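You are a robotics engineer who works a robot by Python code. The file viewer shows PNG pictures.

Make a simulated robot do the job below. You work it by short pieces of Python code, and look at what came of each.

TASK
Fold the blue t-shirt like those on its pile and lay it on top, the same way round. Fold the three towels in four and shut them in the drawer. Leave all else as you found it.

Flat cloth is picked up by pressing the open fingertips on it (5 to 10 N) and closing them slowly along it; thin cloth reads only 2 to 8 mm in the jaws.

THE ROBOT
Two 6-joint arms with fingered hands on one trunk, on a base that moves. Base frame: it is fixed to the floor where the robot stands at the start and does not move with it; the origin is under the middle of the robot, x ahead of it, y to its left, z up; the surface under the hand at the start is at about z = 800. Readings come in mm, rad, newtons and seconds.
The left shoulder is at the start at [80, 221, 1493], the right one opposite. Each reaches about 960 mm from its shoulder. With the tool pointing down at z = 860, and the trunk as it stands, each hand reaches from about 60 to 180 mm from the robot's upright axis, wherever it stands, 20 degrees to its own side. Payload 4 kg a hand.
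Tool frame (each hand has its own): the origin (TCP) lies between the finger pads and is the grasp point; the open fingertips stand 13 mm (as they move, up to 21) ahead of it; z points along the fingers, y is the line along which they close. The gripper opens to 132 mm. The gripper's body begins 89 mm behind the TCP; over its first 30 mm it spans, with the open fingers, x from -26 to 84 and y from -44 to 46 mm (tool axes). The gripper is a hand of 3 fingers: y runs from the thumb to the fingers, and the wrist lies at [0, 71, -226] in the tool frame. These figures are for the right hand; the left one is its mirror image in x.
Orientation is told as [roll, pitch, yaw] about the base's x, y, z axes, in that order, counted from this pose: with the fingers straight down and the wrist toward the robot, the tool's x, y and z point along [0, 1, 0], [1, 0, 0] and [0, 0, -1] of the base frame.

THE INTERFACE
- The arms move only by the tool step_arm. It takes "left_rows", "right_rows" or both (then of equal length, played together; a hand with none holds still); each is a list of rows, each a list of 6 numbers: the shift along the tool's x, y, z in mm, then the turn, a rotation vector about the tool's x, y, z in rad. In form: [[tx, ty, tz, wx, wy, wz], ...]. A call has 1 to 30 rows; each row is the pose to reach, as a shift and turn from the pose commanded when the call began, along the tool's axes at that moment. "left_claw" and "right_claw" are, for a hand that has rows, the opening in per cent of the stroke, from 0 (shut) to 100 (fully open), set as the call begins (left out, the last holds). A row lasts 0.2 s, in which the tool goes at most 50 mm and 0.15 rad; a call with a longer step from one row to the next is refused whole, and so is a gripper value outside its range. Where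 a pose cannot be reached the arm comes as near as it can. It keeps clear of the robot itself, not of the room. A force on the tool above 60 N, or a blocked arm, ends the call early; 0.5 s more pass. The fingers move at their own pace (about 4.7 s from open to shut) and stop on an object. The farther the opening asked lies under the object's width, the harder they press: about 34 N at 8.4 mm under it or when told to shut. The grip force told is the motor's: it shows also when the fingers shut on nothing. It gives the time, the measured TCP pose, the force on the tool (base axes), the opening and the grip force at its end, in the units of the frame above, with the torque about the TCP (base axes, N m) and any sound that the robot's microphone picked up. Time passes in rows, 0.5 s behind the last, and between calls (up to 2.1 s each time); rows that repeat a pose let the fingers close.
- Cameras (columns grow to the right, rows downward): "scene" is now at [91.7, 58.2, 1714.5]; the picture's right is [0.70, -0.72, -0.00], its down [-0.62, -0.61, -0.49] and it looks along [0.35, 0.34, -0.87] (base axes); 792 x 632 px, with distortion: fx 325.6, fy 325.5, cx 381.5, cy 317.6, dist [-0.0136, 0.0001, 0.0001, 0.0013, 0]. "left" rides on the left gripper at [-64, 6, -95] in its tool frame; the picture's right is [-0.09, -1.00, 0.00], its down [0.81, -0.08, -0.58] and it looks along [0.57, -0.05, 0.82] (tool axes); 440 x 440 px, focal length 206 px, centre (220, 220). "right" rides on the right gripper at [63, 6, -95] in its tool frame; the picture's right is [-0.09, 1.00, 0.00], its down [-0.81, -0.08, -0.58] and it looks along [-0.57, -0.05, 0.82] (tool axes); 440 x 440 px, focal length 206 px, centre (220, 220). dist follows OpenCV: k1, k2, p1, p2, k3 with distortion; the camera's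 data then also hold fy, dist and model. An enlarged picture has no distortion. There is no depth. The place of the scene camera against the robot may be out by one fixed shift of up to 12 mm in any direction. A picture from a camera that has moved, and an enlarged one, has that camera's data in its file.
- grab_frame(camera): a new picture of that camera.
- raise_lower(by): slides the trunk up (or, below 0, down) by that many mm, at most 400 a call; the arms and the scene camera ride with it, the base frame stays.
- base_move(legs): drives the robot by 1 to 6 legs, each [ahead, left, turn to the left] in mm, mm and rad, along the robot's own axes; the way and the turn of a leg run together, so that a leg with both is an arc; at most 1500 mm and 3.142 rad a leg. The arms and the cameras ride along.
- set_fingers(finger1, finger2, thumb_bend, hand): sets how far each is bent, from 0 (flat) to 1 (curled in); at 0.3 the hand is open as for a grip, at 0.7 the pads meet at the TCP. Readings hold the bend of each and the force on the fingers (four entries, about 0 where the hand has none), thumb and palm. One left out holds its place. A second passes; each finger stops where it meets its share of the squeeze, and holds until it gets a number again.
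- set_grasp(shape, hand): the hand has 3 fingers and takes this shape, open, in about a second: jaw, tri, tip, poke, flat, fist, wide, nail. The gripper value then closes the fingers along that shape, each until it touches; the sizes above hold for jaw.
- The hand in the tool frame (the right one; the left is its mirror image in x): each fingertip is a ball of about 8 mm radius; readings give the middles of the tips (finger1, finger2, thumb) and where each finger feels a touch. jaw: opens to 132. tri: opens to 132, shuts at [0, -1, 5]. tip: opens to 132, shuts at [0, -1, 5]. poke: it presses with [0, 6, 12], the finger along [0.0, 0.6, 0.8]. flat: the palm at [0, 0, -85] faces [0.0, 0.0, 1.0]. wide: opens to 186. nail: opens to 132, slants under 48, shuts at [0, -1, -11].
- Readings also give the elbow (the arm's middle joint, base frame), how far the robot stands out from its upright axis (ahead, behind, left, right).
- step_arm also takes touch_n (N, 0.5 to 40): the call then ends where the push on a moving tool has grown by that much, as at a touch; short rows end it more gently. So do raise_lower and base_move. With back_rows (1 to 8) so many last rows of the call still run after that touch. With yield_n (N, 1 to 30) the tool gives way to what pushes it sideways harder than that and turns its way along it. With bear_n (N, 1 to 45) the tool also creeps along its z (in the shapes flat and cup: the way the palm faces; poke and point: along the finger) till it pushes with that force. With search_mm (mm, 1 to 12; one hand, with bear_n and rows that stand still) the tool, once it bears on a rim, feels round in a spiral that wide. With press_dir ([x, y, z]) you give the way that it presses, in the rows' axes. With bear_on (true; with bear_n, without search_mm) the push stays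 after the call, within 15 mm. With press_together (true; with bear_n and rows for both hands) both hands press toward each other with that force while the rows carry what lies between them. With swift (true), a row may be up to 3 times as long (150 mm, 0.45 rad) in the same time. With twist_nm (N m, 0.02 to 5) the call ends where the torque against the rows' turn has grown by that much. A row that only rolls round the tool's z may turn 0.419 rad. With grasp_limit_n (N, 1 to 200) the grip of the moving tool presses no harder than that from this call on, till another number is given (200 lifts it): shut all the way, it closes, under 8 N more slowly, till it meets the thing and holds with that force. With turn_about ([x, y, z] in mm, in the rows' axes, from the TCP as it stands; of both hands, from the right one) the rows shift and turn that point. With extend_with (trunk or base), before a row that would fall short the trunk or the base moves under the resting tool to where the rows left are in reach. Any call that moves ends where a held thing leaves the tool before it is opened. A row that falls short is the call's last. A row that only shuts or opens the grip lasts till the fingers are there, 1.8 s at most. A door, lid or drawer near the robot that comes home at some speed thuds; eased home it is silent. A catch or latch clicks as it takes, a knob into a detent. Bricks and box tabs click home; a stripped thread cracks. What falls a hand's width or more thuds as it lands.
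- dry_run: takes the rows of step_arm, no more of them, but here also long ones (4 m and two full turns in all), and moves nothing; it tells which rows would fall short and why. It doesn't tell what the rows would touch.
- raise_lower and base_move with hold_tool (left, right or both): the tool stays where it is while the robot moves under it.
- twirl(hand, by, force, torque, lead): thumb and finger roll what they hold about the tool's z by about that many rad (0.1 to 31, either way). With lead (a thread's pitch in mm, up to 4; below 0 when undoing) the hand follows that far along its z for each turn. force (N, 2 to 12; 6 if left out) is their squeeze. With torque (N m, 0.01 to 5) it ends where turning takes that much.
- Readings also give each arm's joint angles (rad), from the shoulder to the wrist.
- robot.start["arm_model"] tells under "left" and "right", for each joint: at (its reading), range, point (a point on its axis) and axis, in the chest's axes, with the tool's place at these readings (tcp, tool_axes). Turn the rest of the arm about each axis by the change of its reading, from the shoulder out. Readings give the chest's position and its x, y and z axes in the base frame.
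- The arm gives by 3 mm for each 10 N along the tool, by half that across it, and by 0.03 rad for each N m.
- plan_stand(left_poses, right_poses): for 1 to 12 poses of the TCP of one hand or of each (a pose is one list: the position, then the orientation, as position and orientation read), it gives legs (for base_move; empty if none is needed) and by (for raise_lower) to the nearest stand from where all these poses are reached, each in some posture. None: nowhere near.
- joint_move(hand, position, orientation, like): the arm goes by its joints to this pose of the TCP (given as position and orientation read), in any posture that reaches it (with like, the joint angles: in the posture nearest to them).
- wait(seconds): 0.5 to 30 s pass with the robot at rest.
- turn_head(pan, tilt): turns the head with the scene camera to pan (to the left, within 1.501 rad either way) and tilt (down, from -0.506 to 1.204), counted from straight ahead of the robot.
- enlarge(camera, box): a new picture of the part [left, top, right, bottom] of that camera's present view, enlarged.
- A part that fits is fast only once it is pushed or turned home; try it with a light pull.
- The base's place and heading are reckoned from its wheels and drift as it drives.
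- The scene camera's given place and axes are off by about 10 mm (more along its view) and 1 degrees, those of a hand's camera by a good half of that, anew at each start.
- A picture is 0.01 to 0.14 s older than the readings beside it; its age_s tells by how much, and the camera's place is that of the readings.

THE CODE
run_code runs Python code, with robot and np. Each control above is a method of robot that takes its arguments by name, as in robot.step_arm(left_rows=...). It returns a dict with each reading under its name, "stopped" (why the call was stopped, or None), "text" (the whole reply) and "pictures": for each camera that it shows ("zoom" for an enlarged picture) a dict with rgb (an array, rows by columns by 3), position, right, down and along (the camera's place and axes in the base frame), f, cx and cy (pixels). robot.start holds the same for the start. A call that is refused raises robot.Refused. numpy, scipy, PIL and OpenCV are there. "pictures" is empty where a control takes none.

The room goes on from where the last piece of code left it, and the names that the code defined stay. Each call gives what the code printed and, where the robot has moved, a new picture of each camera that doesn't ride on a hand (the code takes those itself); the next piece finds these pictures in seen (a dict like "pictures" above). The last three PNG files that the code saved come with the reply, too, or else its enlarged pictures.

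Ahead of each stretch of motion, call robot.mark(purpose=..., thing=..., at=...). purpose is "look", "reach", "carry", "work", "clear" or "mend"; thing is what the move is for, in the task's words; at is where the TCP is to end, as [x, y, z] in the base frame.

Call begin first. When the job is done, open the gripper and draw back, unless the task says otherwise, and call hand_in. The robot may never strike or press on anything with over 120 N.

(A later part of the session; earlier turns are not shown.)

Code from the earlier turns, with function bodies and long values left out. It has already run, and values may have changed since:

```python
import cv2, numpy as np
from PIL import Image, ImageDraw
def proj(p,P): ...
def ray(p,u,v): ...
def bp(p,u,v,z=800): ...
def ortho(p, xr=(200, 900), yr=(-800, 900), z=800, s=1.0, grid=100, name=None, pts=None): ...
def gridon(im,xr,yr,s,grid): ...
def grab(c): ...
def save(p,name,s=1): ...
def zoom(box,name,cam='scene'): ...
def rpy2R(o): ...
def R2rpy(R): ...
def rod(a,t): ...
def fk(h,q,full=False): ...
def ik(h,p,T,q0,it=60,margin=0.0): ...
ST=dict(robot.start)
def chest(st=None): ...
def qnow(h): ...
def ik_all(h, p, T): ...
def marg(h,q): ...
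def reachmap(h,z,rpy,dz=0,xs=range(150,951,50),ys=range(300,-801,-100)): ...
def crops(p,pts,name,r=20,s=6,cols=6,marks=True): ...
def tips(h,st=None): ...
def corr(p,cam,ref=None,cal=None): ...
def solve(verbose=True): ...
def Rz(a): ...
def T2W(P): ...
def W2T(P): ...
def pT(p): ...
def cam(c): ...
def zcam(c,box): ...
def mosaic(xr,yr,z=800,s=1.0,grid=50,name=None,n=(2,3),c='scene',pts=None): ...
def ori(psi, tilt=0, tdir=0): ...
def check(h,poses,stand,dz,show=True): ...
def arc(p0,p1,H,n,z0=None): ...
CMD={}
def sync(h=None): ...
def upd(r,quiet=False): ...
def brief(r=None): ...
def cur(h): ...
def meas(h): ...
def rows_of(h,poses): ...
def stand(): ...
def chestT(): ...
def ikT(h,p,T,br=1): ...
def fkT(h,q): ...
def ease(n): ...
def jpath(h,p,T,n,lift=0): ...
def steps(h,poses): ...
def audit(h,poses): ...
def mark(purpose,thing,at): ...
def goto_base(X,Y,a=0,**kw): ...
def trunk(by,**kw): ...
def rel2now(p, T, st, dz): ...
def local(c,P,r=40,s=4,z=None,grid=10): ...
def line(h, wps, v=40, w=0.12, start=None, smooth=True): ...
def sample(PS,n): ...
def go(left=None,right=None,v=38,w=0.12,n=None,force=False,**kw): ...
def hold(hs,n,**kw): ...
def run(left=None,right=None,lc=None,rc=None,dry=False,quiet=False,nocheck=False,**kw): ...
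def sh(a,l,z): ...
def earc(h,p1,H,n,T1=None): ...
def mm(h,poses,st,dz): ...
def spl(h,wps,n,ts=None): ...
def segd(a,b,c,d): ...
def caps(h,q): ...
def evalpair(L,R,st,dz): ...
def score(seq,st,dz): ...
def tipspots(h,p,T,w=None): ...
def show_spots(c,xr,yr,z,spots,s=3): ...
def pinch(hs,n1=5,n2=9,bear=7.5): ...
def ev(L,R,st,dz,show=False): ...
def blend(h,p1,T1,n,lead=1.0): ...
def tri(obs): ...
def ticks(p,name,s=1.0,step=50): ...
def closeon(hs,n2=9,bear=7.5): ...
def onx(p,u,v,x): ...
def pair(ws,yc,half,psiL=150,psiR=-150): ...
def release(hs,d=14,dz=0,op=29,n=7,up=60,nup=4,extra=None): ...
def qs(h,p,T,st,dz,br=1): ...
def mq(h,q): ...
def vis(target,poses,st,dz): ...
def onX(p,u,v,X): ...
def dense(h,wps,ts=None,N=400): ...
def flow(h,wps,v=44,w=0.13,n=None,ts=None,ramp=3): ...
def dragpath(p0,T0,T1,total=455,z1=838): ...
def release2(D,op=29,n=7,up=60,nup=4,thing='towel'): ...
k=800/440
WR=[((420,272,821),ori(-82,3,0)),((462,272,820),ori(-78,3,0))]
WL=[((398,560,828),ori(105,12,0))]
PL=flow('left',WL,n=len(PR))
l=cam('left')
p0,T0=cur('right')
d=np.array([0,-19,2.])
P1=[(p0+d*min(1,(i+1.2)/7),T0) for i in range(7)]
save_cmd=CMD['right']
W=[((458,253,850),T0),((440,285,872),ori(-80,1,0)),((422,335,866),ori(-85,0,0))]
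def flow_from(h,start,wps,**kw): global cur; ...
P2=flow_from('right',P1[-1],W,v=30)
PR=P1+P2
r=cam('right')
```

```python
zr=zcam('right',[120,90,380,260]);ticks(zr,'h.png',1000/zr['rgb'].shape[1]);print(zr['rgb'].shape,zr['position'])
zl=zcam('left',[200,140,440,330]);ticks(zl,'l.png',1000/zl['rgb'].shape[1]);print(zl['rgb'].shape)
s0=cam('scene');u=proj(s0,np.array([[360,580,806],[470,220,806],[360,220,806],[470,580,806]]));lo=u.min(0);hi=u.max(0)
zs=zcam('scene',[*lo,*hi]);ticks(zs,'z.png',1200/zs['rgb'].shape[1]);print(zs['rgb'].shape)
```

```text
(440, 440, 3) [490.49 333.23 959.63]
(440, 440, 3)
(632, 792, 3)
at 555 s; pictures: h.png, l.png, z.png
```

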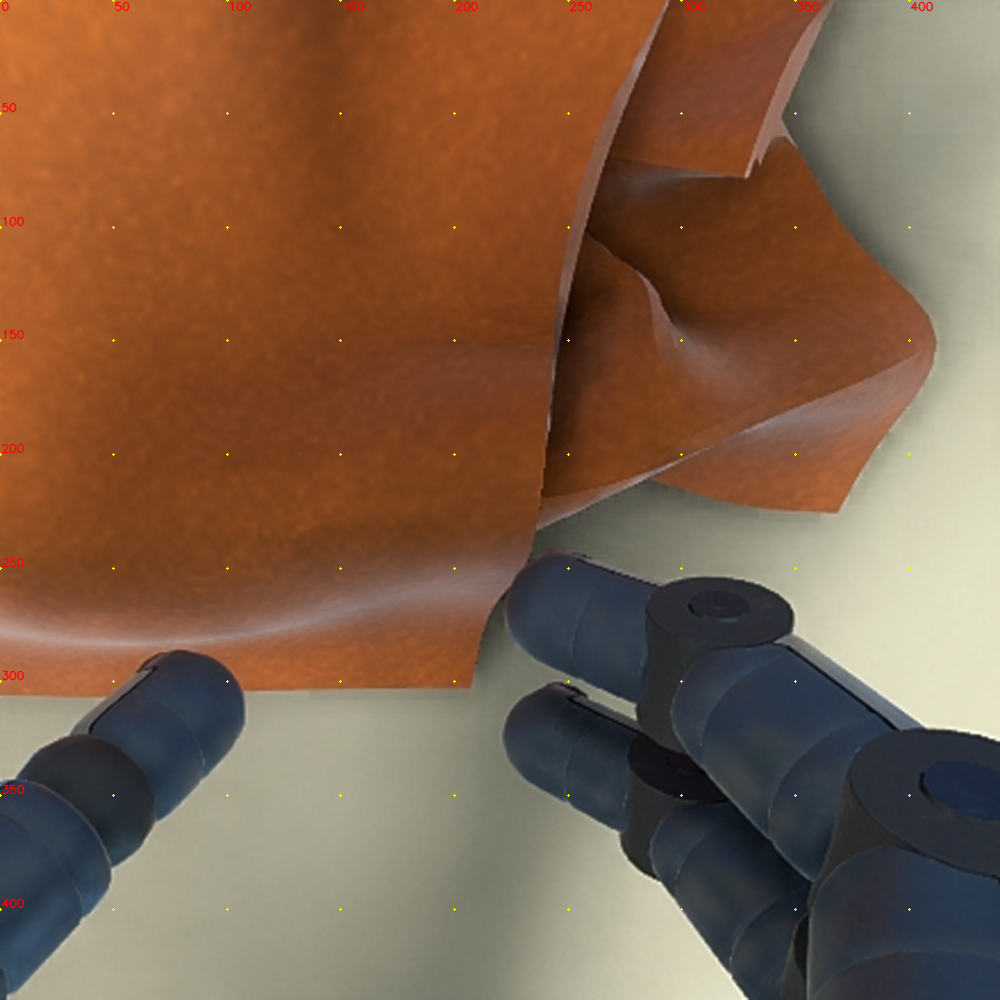

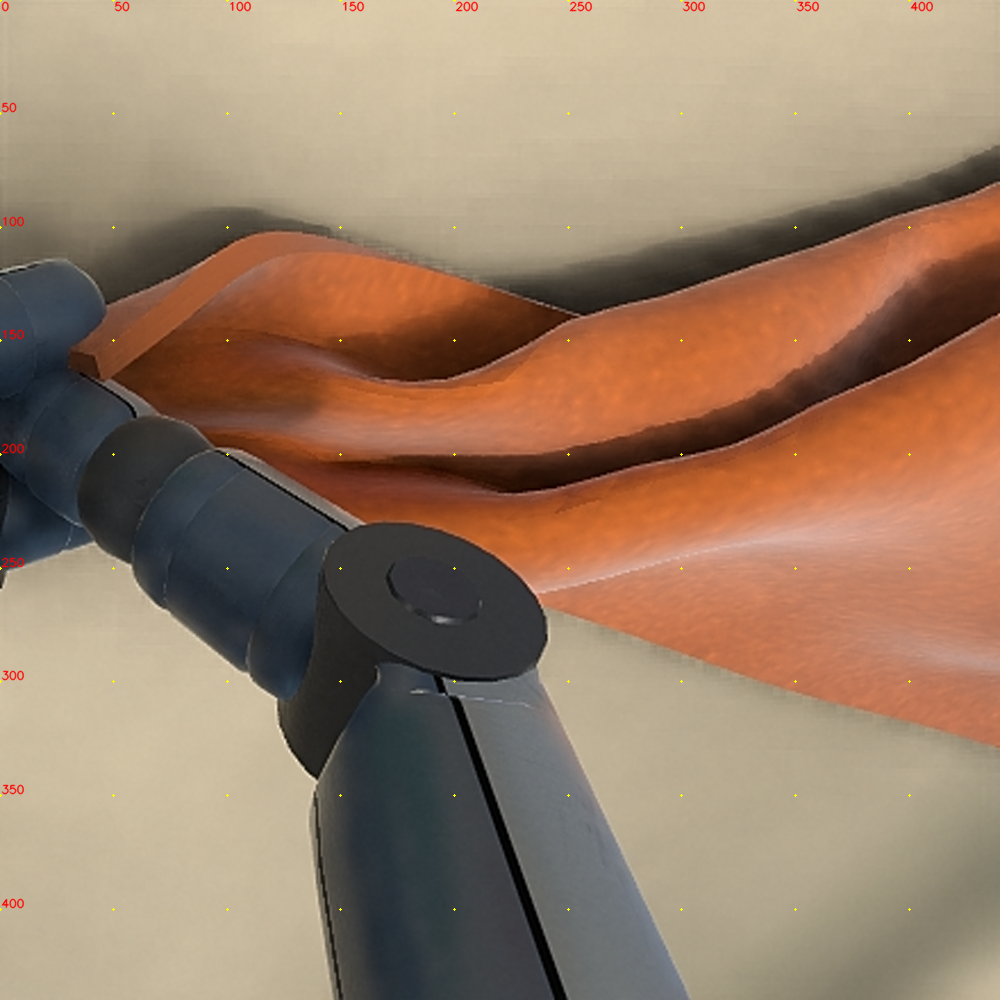

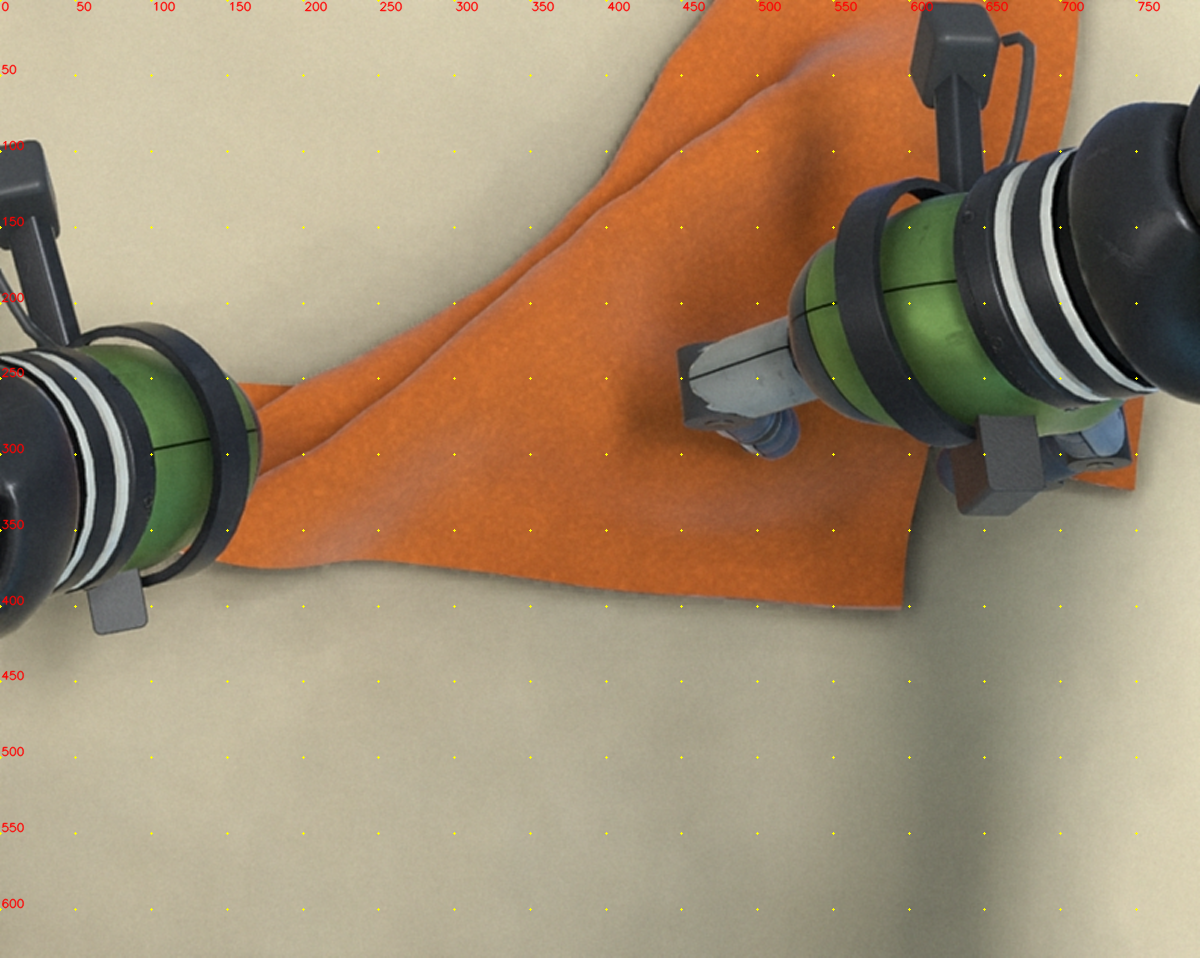

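```python
print(tri([(zr,(207.5,302.5)),(zs,(595,401))]),bp(zr,207.5,302.5,806),bp(zr,50,305.5,806),bp(zs,595,401,806))
tp=(398.5,349,822);Tp=ori(-88)
PR=flow('right',[((403,347,845),Tp),(tp,Tp)],v=20);audit('right',PR)
mark('reach','orange towel',(398.5,349,815))
run(None,PR)
r=cam('right');save(r,'h.png',2)
Image.fromarray(show_spots('right',(340,480),(280,420),806,tipspots('right',meas('right')[0],Tp),6)).save('o.png')
```

```text
(array([383.74, 311.59, 814.08]), [2.0, 2.0]) [378.39 312.49 806.  ] [377.06 398.53 806.  ] [385.18 307.58 806.  ]
right n 6 steps [14.38  0.03] min margin 0.45 at 0 min z 822 elbow z 1208
t=557.3 stopped=None
  left p=[398.2, 558.9, 829.0] F=[0.7, 0.3, 0.1] w=0.0 g=34.0 ff=[0.0, 0.0, 0.0, 0.0, 0.1, 0.1] q=[-0.67, -0.32, 1.49, 0.62, -0.53, 1.98]
  right p=[397.2, 347.9, 823.2] F=[0.2, 0.1, 1.1] w=39.0 g=0.1 ff=[0.0, 0.0, 0.1, 0.0, 0.1, 0.1] q=[0.19, -0.27, 1.47, 0.69, -1.42, 1.17]
  TEXT: right joints allow a turn about the tool's z of: [1.222, -4.538]
at 557 s; pictures: scene, h.png, o.png
```

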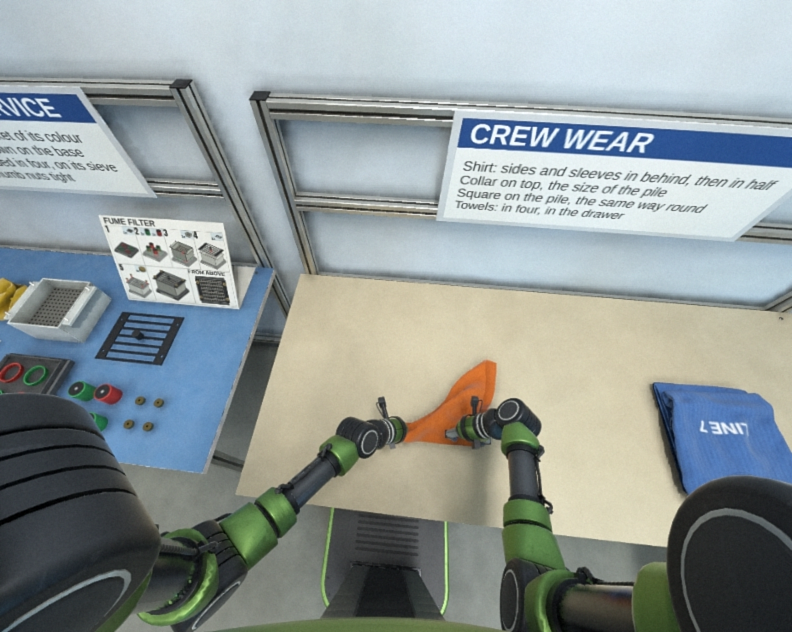

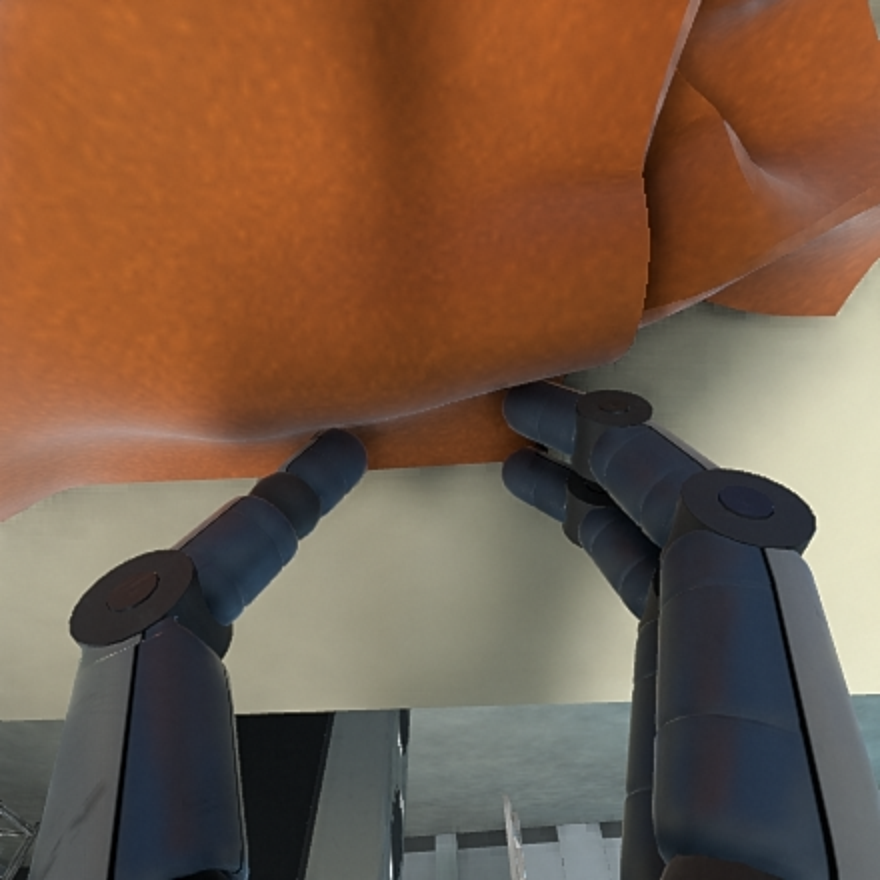

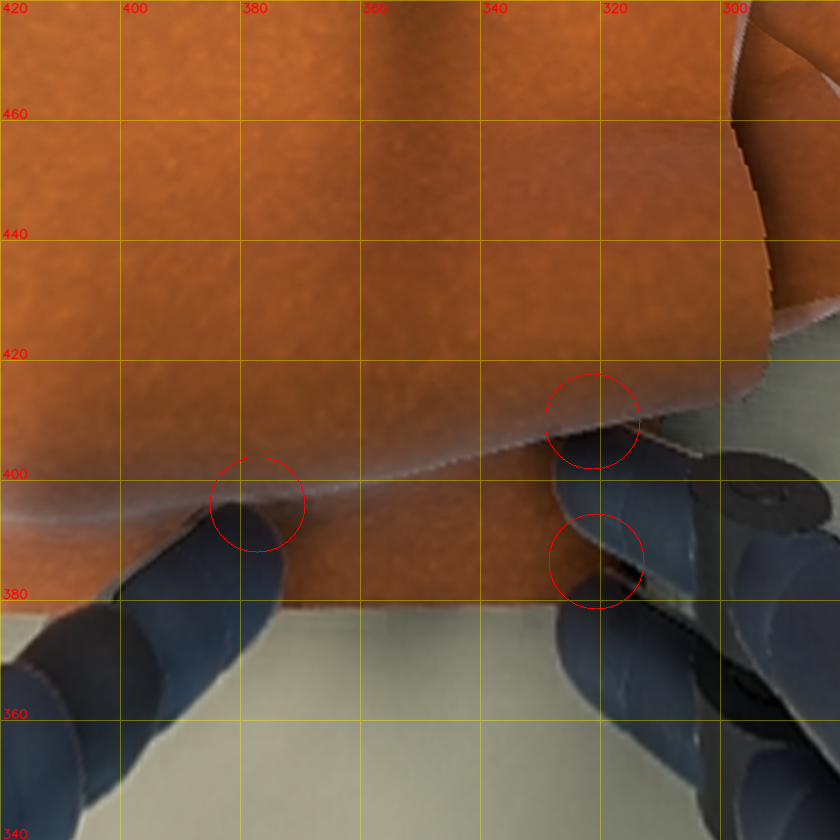

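```python
mark('work','orange towel',(398,349,814))
pinch(['right'])
r=cam('right');save(r,'h.png',2)
mosaic((330,600),(200,470),z=806,s=3.5,name='m.png',grid=20,n=(1,1))
```

```text
down [([397.3, 348.2, 818.0], [0.6, -0.1, 3.3])]
t=562.9 stopped=None
  left p=[398.0, 558.8, 829.1] F=[0.8, -0.7, 0.2] w=0.0 g=34.2 ff=[0.0, 0.0, 0.0, 0.0, 0.0, 0.1] q=[-0.67, -0.32, 1.49, 0.62, -0.53, 1.98]
  right p=[397.9, 348.0, 816.8] F=[-0.2, 0.5, 7.0] w=0.0 g=33.8 ff=[0.0, 0.0, 0.0, 0.0, 0.0, 0.0] q=[0.19, -0.26, 1.44, 0.69, -1.4, 1.16]
  TEXT: right joints allow a turn about the tool's z of: [1.222, -4.538]
  tips [[12.6, 3.4, 5.4], [-11.3, 2.6, 5.5], [0.0, -10.3, 2.9]]
at 563 s; pictures: scene, h.png, m.png
```

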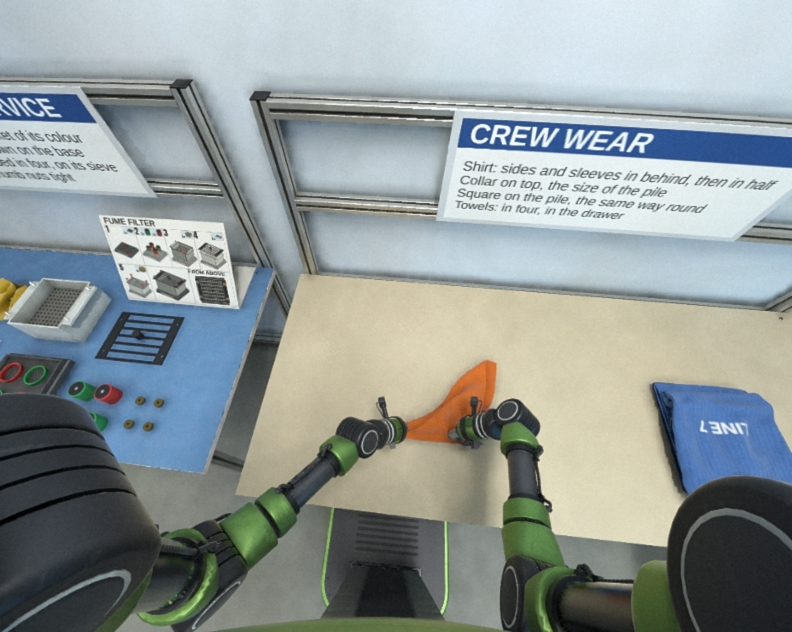

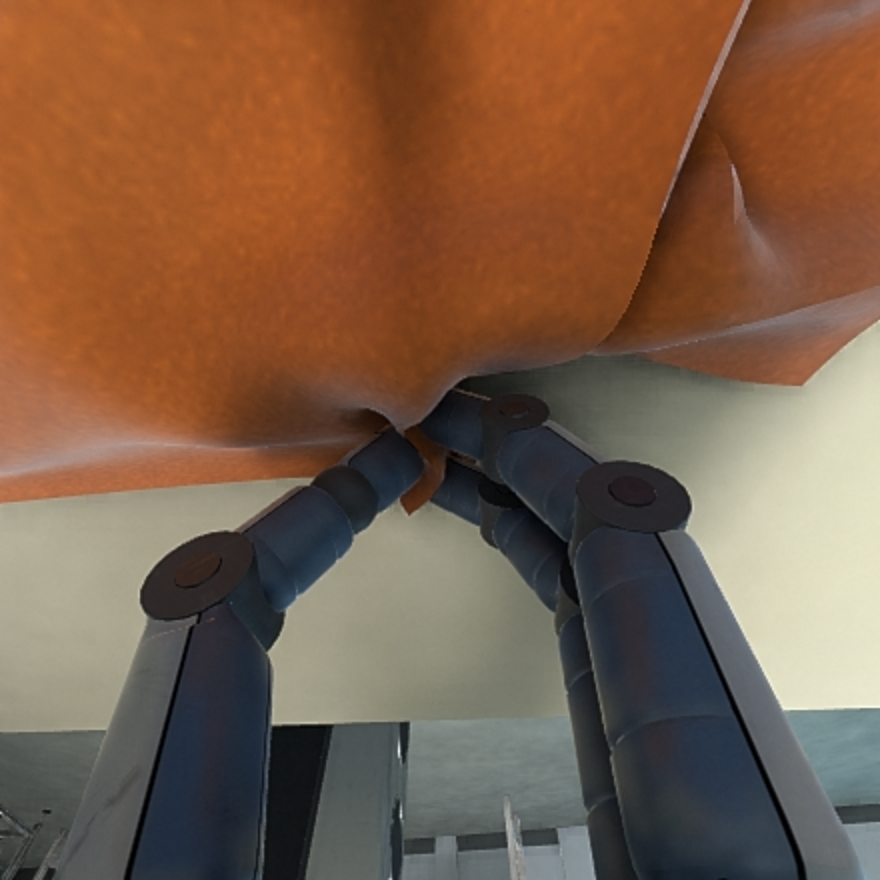

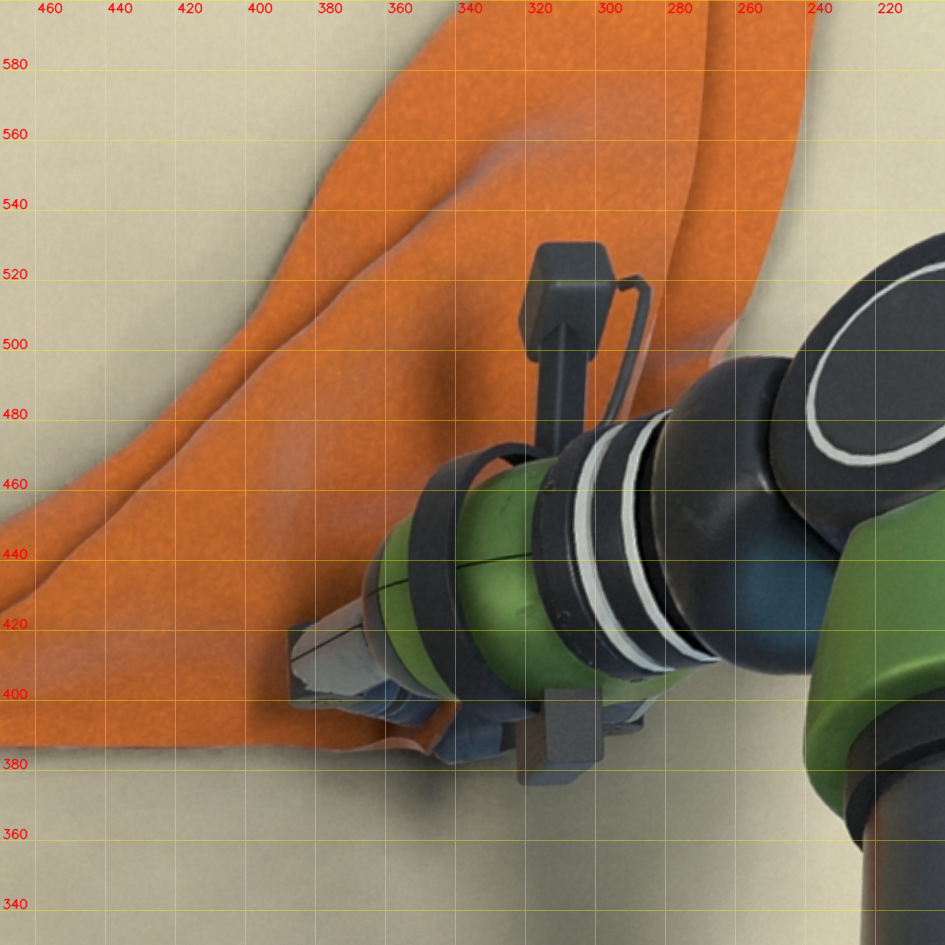

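```python
WL=[((402,560,860),ori(105,12,0)),((450,564,980),ori(106,20,0)),((510,568,1110),ori(108,31,0)),((535,570,1180),ori(108,37,0))]
WR=[((402,346,860),ori(-88,1,0)),((450,340,980),ori(-85,15,0)),((510,337,1105),ori(-80,30,0)),((535,337,1168),ori(-78,37,0))]
PR=flow('right',WR,v=32);PL=flow('left',WL,n=len(PR))
audit('left',PL);audit('right',PR)
print([round(np.linalg.norm(a[0]-b[0])) for a,b in zip(PL,PR)])
mark('work','orange towel',WR[-1][0])
run(PL,PR)
def hands_view(name='z.png',mx=110,up=60,dn=130):
    p=cam('scene');uv=proj(p,np.array([cur('left')[0],cur('right')[0]]));c=uv.mean(0)
    z=zcam('scene',[c[0]-mx,c[1]-up,c[0]+mx,c[1]+dn]);save(z,name,1.3)
    l=cam('left');r=cam('right')
    Image.fromarray(np.hstack([l['rgb'],r['rgb']])).resize((1600,800),Image.BICUBIC).save('h.png')
    return z,l,r
z,l,r=hands_view()
```

```text
left n 15 steps [30.37  0.04] min margin 0.22 at 14 min z 836 elbow z 1210
right n 15 steps [30.56  0.06] min margin 0.19 at 14 min z 822 elbow z 1208
[213, 214, 215, 217, 220, 223, 225, 226, 228, 230, 231, 232, 233, 233, 233]
t=566.5 stopped=None
  left p=[535.3, 568.5, 1181.0] F=[2.0, -5.3, -1.5] w=0.0 g=34.3 ff=[0.0, 0.0, 0.0, 0.0, 0.1, 0.0] q=[-0.52, -0.26, 2.36, 0.26, -1.07, 2.17]
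  right p=[534.1, 340.0, 1168.2] F=[0.4, 7.5, 0.6] w=0.0 g=33.6 ff=[0.0, 0.0, 0.0, 0.0, 0.0, 0.1] q=[0.21, -0.26, 2.39, 0.77, -1.74, 1.23]
  TEXT: left joints allow a turn about the tool's z of: [1.222, -0.524] | right joints allow a turn about the tool's z of: [1.571, -0.349]
at 567 s; pictures: scene, z.png, h.png
```

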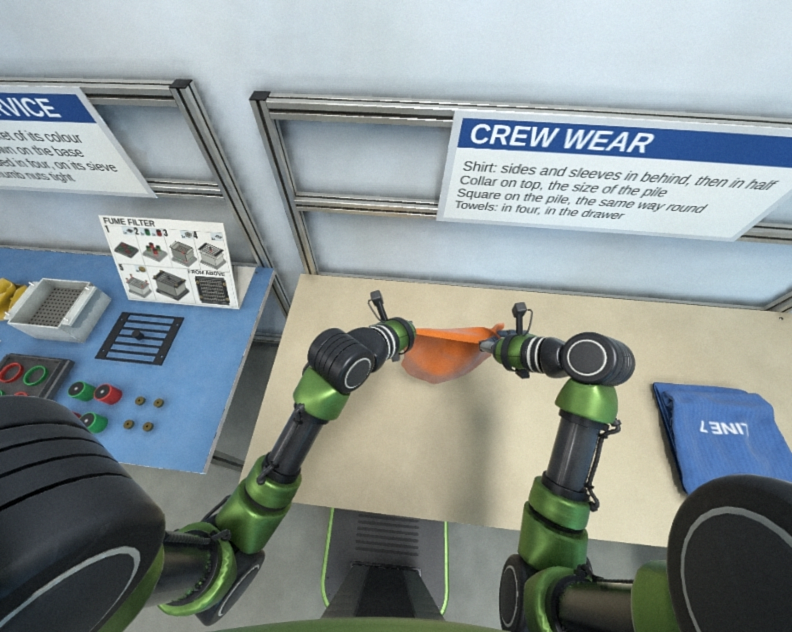

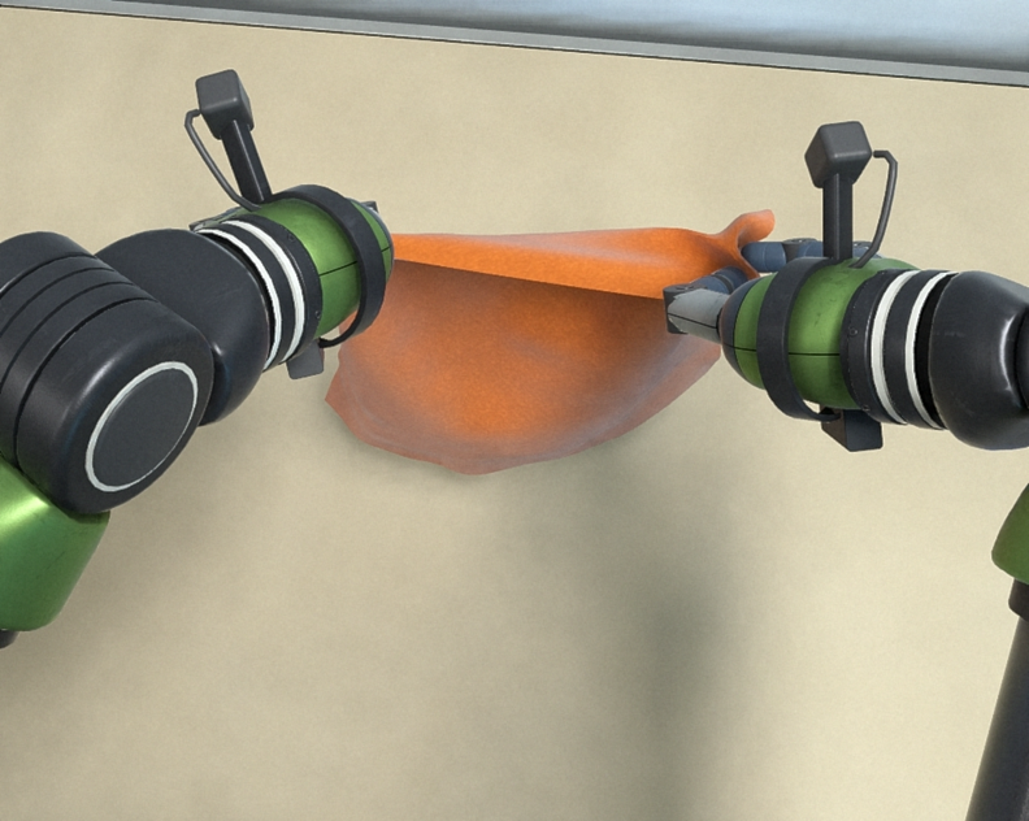

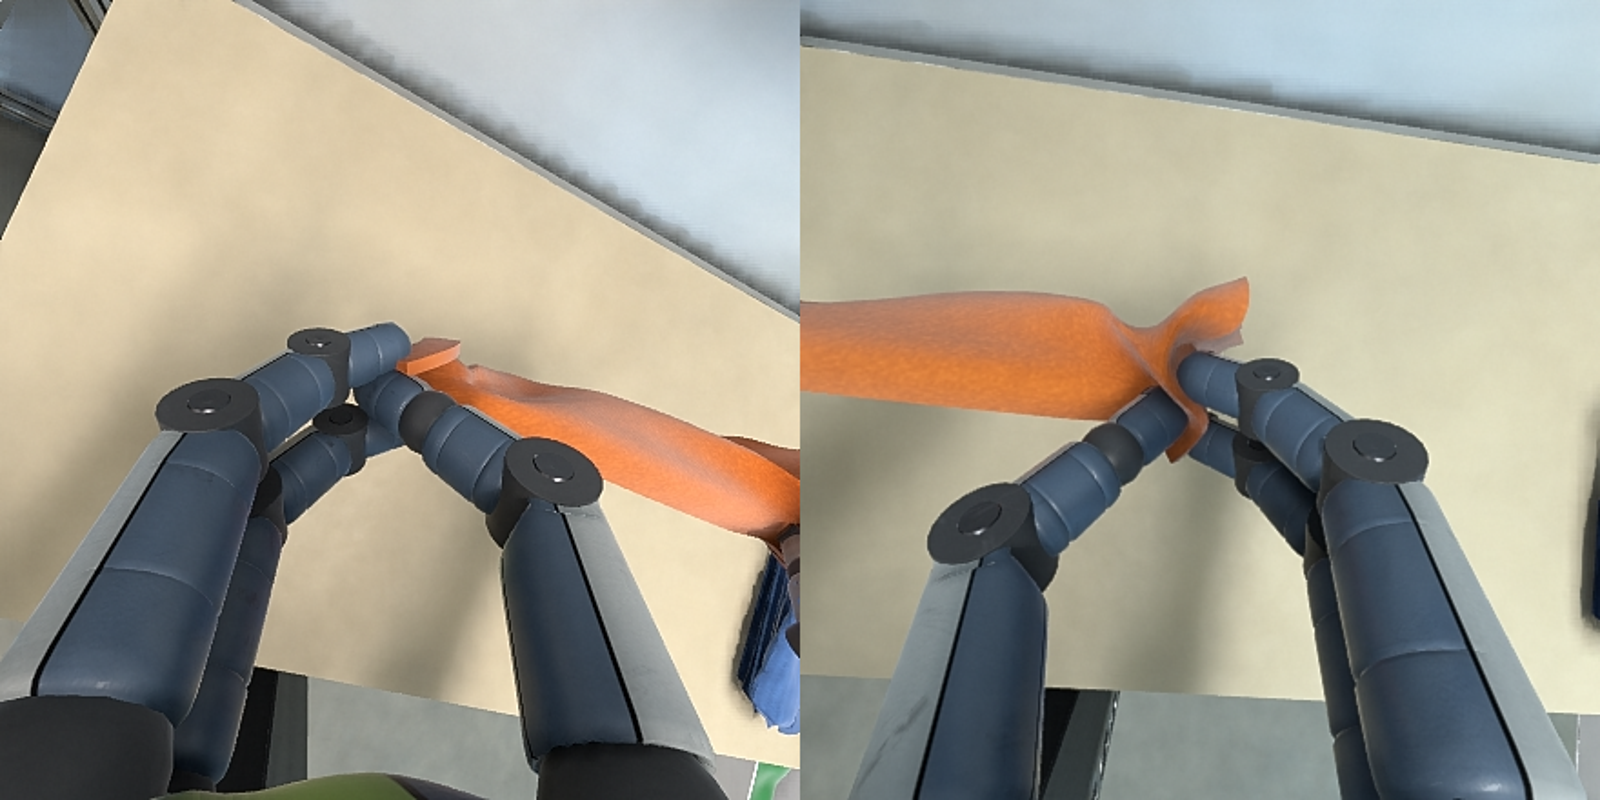

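```python
for u in [(327,400),(370,443),(480,473),(600,440),(700,375)]:
    print(u,[np.round(bp(z,u[0]/1.3,u[1]/1.3,zz)[:2]).tolist() for zz in (805,830,860)])
print([np.round(bp(r,441/k,341/k,zz)[:2]).tolist() for zz in (805,830,860,1000,1100)])
p=cam('scene');uv=proj(p,np.array([cur('left')[0],cur('right')[0]]));c=uv.mean(0)
z2=zcam('scene',[c[0]-70,c[1]-30,c[0]+70,c[1]+70]);save(z2,'z.png',1.5)
zl=zcam('left',[170,140,330,300]);zr=zcam('right',[130,130,290,290])
Image.fromarray(np.hstack([cv2.resize(zl['rgb'],(800,800)),cv2.resize(zr['rgb'],(800,800))])).save('h.png')
print(ST['left_fingertips'],ST['right_fingertips'])
```

```text
(327, 400) [[607.0, 538.0], [597.0, 538.0], [584.0, 539.0]]
(370, 443) [[576.0, 504.0], [567.0, 505.0], [555.0, 507.0]]
(480, 473) [[561.0, 423.0], [552.0, 426.0], [540.0, 430.0]]
(600, 440) [[595.0, 336.0], [585.0, 341.0], [572.0, 347.0]]
(700, 375) [[654.0, 259.0], [643.0, 266.0], [628.0, 275.0]]
[[632.0, 269.0], [627.0, 273.0], [621.0, 278.0], [592.0, 301.0], [571.0, 318.0]]
[[-12.6, 4.4, 5.1], [12.5, -4.3, 1.7], [0.0, 3.7, 1.5]] [[12.6, 3.4, 5.4], [-12.1, 1.3, 5.2], [0.0, -10.3, 2.9]]
at 571 s; pictures: z.png, h.png
```

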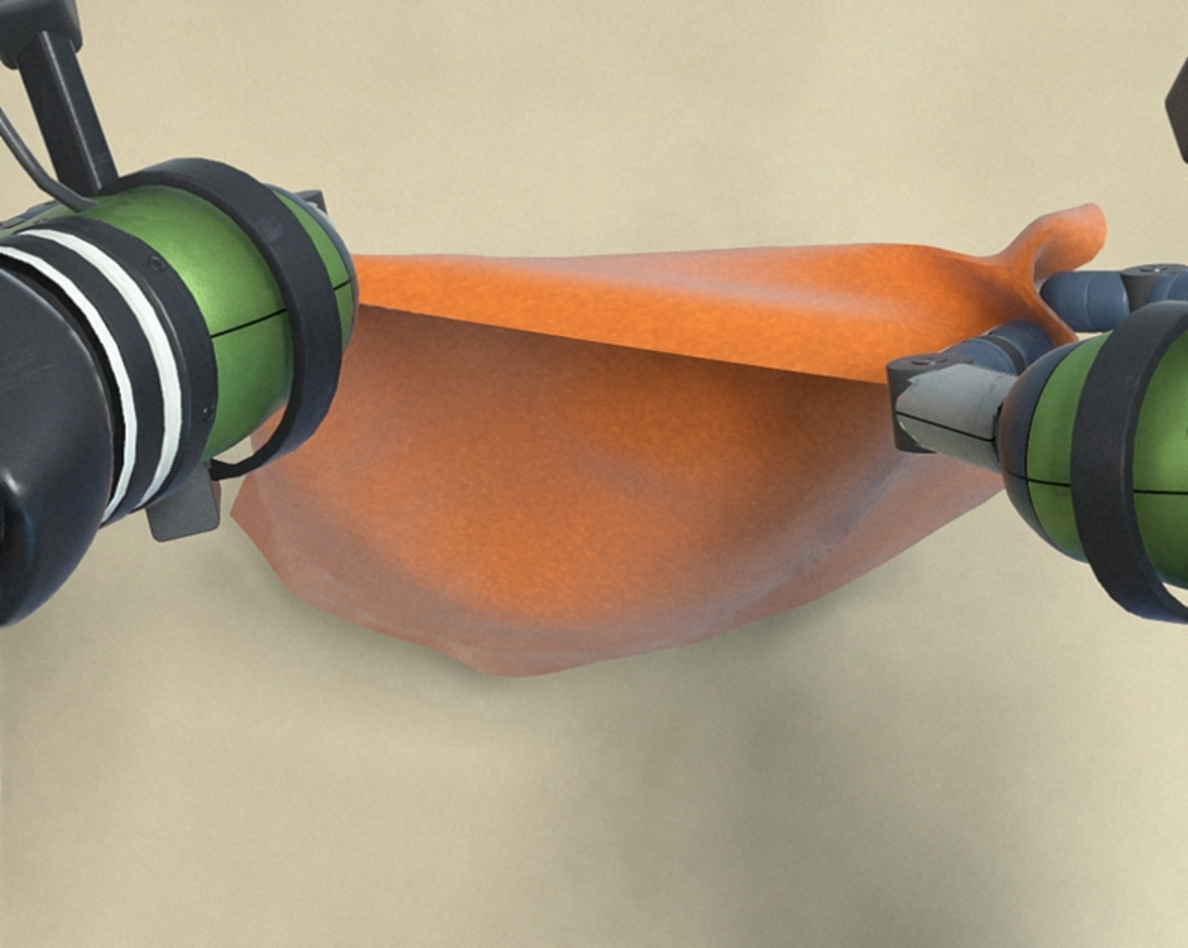

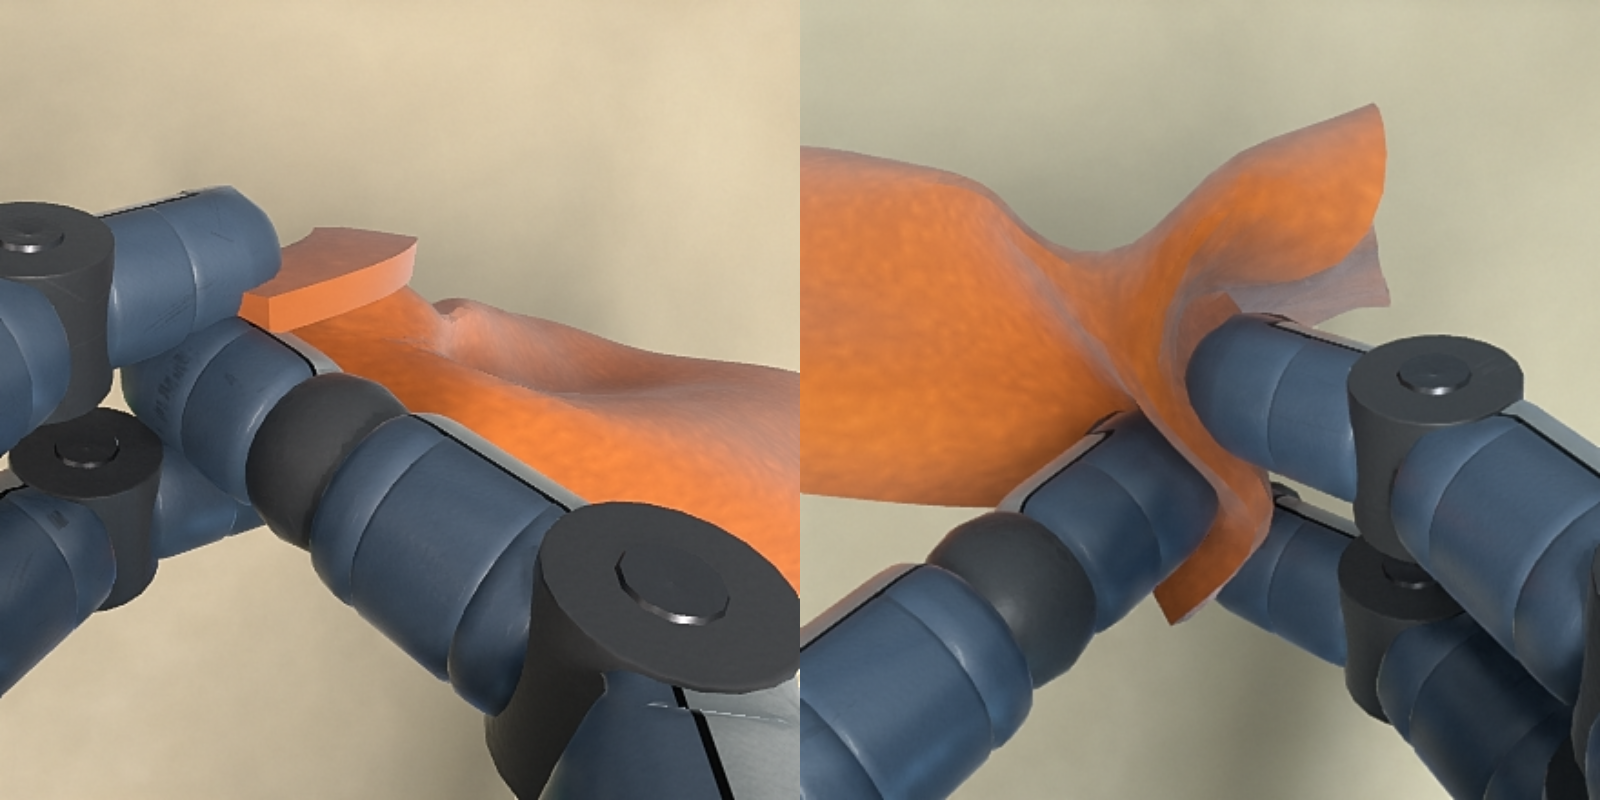

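```python
st=stand()
for X,zz in ((600,1100),(680,1030),(760,960),(790,930),(810,930)):
    print(X,zz,[ev(((X,563,zz+12),ori(104,t,0)),((X,343,zz),ori(-84,t,0)),st,90) for t in (20,30,38,46)])
for dz in (90,40,0,-40):
    print('dz',dz,[ev(((X,563,830),ori(104,t+8,0)),((X,343,825),ori(-86,t,0)),st,dz) for X,t in ((620,5),(620,15),(660,5),(660,15),(660,25))],
      [ev(((480,800,1000),ori(104,30,0)),((X,420,815),ori(-90,0,0)),st,dz) for X in (660,700)])
```

```text
600 1100 [(0.24, 130), (0.39, 130), (0.33, 130), (0.26, 130)]
680 1030 [(0.44, 130), (0.56, 130), (0.52, 130), (0.46, 130)]
760 960 [(0.23, 130), (0.29, 130), (0.31, 130), (0.31, 131)]
790 930 [(0.0, 131), (0.13, 131), (0.16, 131), (0.15, 131)]
810 930 [(-9.0, 0), (0.03, 131), (0.08, 131), (0.08, 131)]
dz 90 [(0.12, 131), (0.21, 131), (-9.0, 0), (0.09, 131), (0.14, 131)] [(-9.0, 0), (-9.0, 0)]
dz 40 [(0.27, 130), (0.34, 130), (0.17, 131), (0.26, 130), (0.3, 131)] [(0.08, 351), (-9.0, 0)]
dz 0 [(0.36, 130), (0.43, 130), (0.27, 130), (0.35, 130), (0.39, 130)] [(0.09, 352), (0.06, 370)]
dz -40 [(0.4, 130), (0.5, 130), (0.36, 130), (0.43, 130), (0.47, 130)] [(0.12, 352), (0.12, 370)]
at 571 s; pictures: none, as the robot has not moved
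```

```python
pts=[(560,1138,36),(640,1106,33),(715,1052,31),(765,995,31),(783,962,31)]
WL=[((X,565,zz+14),ori(106,t,0)) for X,zz,t in pts]
WR=[((X,343,zz),ori(-82,t,0)) for X,zz,t in pts]
PR=flow('right',WR,v=27);PL=flow('left',WL,n=len(PR))
audit('left',PL);audit('right',PR)
print([round(np.linalg.norm(a[0]-b[0])) for a,b in zip(PL,PR)])
mark('work','orange towel',WR[-1][0])
run(PL,PR)
mosaic((480,900),(200,650),z=805,s=2.2,name='m.png')
l=cam('left');r=cam('right')
Image.fromarray(np.hstack([l['rgb'],r['rgb']])).resize((1600,800),Image.BICUBIC).save('h.png')
```

```text
left n 15 steps [26.46  0.02] min margin 0.23 at 0 min z 976 elbow z 1205
right n 15 steps [26.6   0.04] min margin 0.21 at 0 min z 962 elbow z 1204
[231, 225, 222, 222, 222, 222, 222, 222, 222, 222, 222, 222, 222, 222, 222]
t=574.2 stopped=None
  left p=[783.3, 565.5, 976.4] F=[1.2, -1.3, -0.3] w=0.0 g=34.2 ff=[0.1, 0.0, 0.1, 0.0, 0.1, 0.0] q=[-0.26, 0.36, 1.07, 0.78, -0.7, 1.5]
  right p=[782.3, 344.0, 961.3] F=[0.9, 2.7, 0.7] w=0.0 g=34.5 ff=[0.0, 0.0, 0.1, 0.0, 0.0, 0.1] q=[0.1, 0.39, 1.04, 0.78, -1.2, 0.93]
  TEXT: left joints allow a turn about the tool's z of: [5.236, -0.524] | right joints allow a turn about the tool's z of: [1.396, -4.363]
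at 575 s; pictures: scene, m.png, h.png
```

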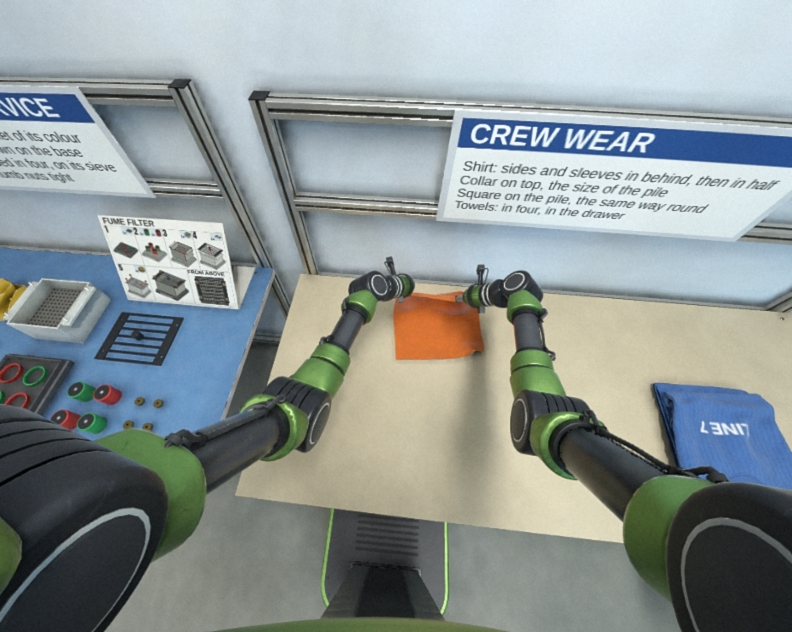

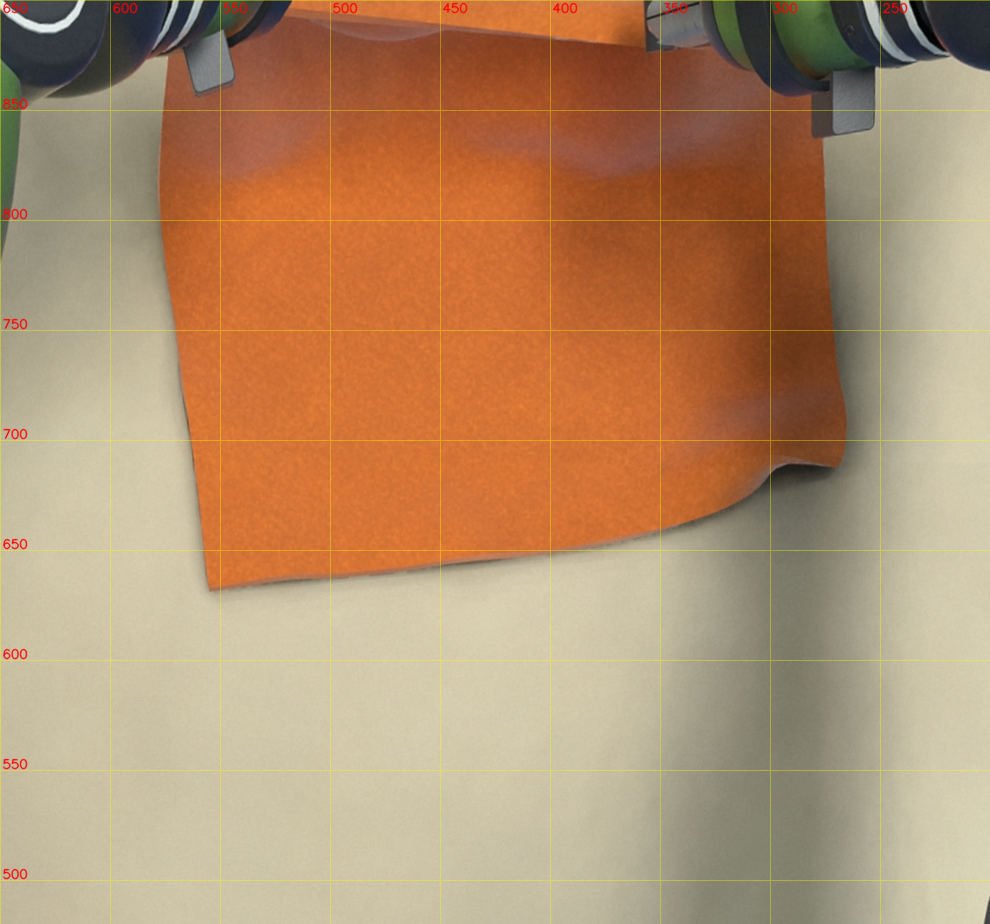

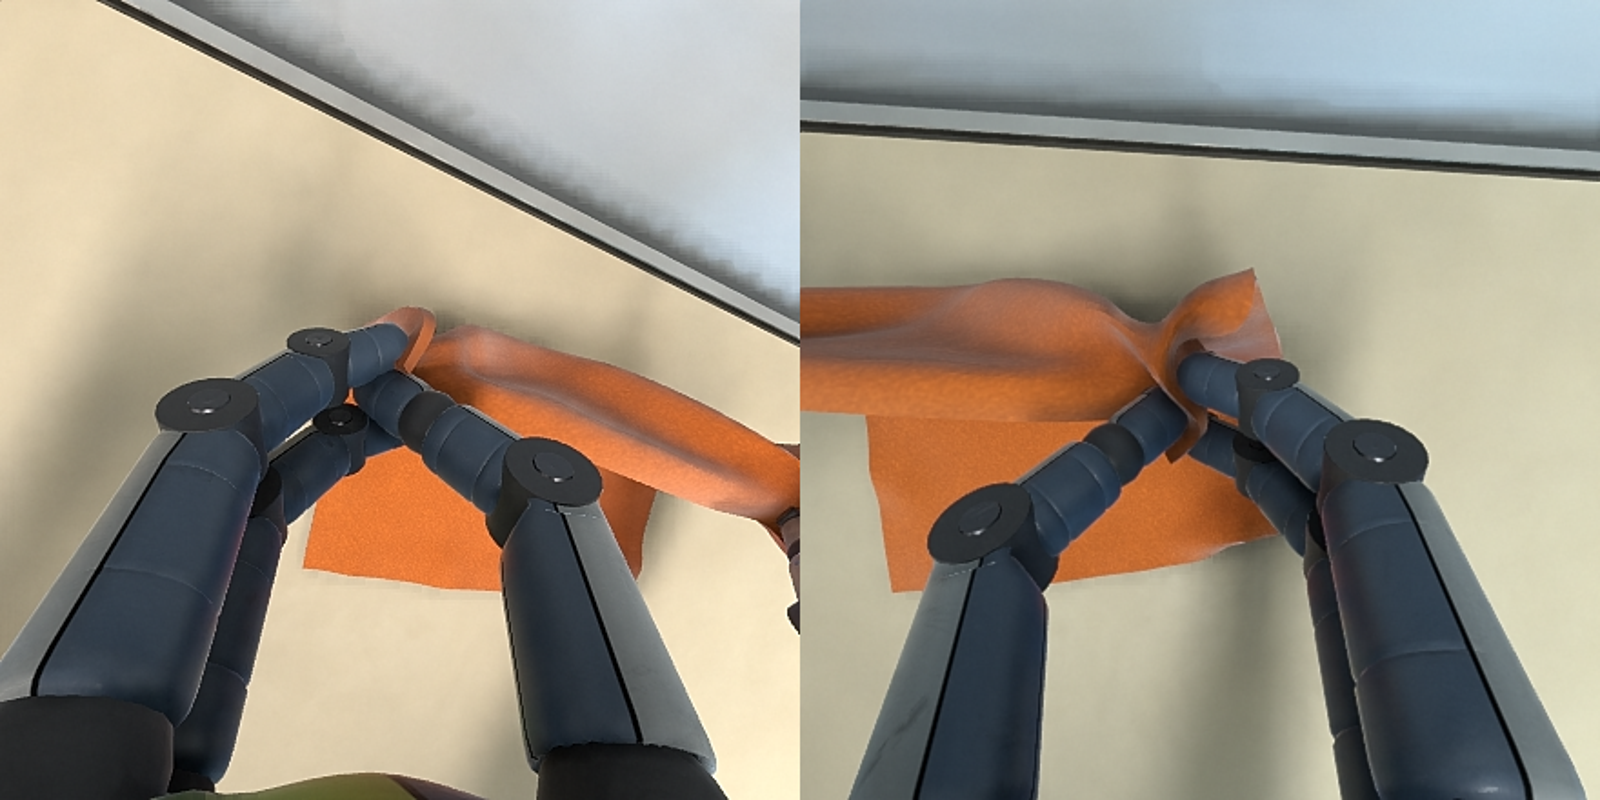

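```python
st=stand()
th=np.radians(6.3);e_=np.array([np.sin(th),-np.cos(th)]);n_=np.array([np.cos(th),np.sin(th)])
O2t=np.array([632,555.]);O3t=O2t+300*e_
def hp(s,d,zz): q=O2t+s*e_+d*n_;return (q[0],q[1],zz)
print(O3t,hp(24,20,830),hp(245,42,825),hp(150,91,815))
for dz in (-20,-60,-100,-140):
    print('dz',dz,ev(cur('left'),cur('right'),st,dz),[ev((hp(24,20,830),ori(110,t+8,0)),(hp(245,42,825),ori(-82,t,0)),st,dz) for t in (3,10,18)],
      [ev(((560,860,1060),ori(104,38,0)),(hp(150,91,815),ori(-83.7,t,0)),st,dz) for t in (0,5)],
      [round(marg('right',ikT('right',np.array(hp(150,91,815))+[0,0,90-dz],ori(-83.7,t,0))),2) if ikT('right',np.array(hp(150,91,815))+[0,0,90-dz],ori(-83.7,t,0)) is not None else None for t in (0,5)])
```

```text
[664.92 256.81] (np.float64(654.5128425752887), np.float64(533.3396232908966), 830) (np.float64(700.6312663464237), np.float64(316.0884069793049), 825) (np.float64(738.9105936100782), np.float64(415.8916789910082), 815)
dz -20 (0.43, 133) [(0.16, 135), (0.24, 135), (0.31, 135)] [(-9.0, 0), (-0.01, 413)] [None, np.float64(0.53)]
dz -60 (0.48, 133) [(0.25, 135), (0.32, 135), (0.38, 135)] [(0.05, 419), (0.15, 401)] [np.float64(0.58), np.float64(0.59)]
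dz -100 (0.41, 132) [(0.27, 135), (0.33, 135), (0.41, 135)] [(0.17, 411), (0.19, 398)] [np.float64(0.46), np.float64(0.49)]
dz -140 (0.34, 132) [(0.18, 135), (0.24, 135), (0.33, 135)] [(0.12, 411), (0.12, 402)] [np.float64(0.36), np.float64(0.39)]
at 575 s; pictures: none, as the robot has not moved
```

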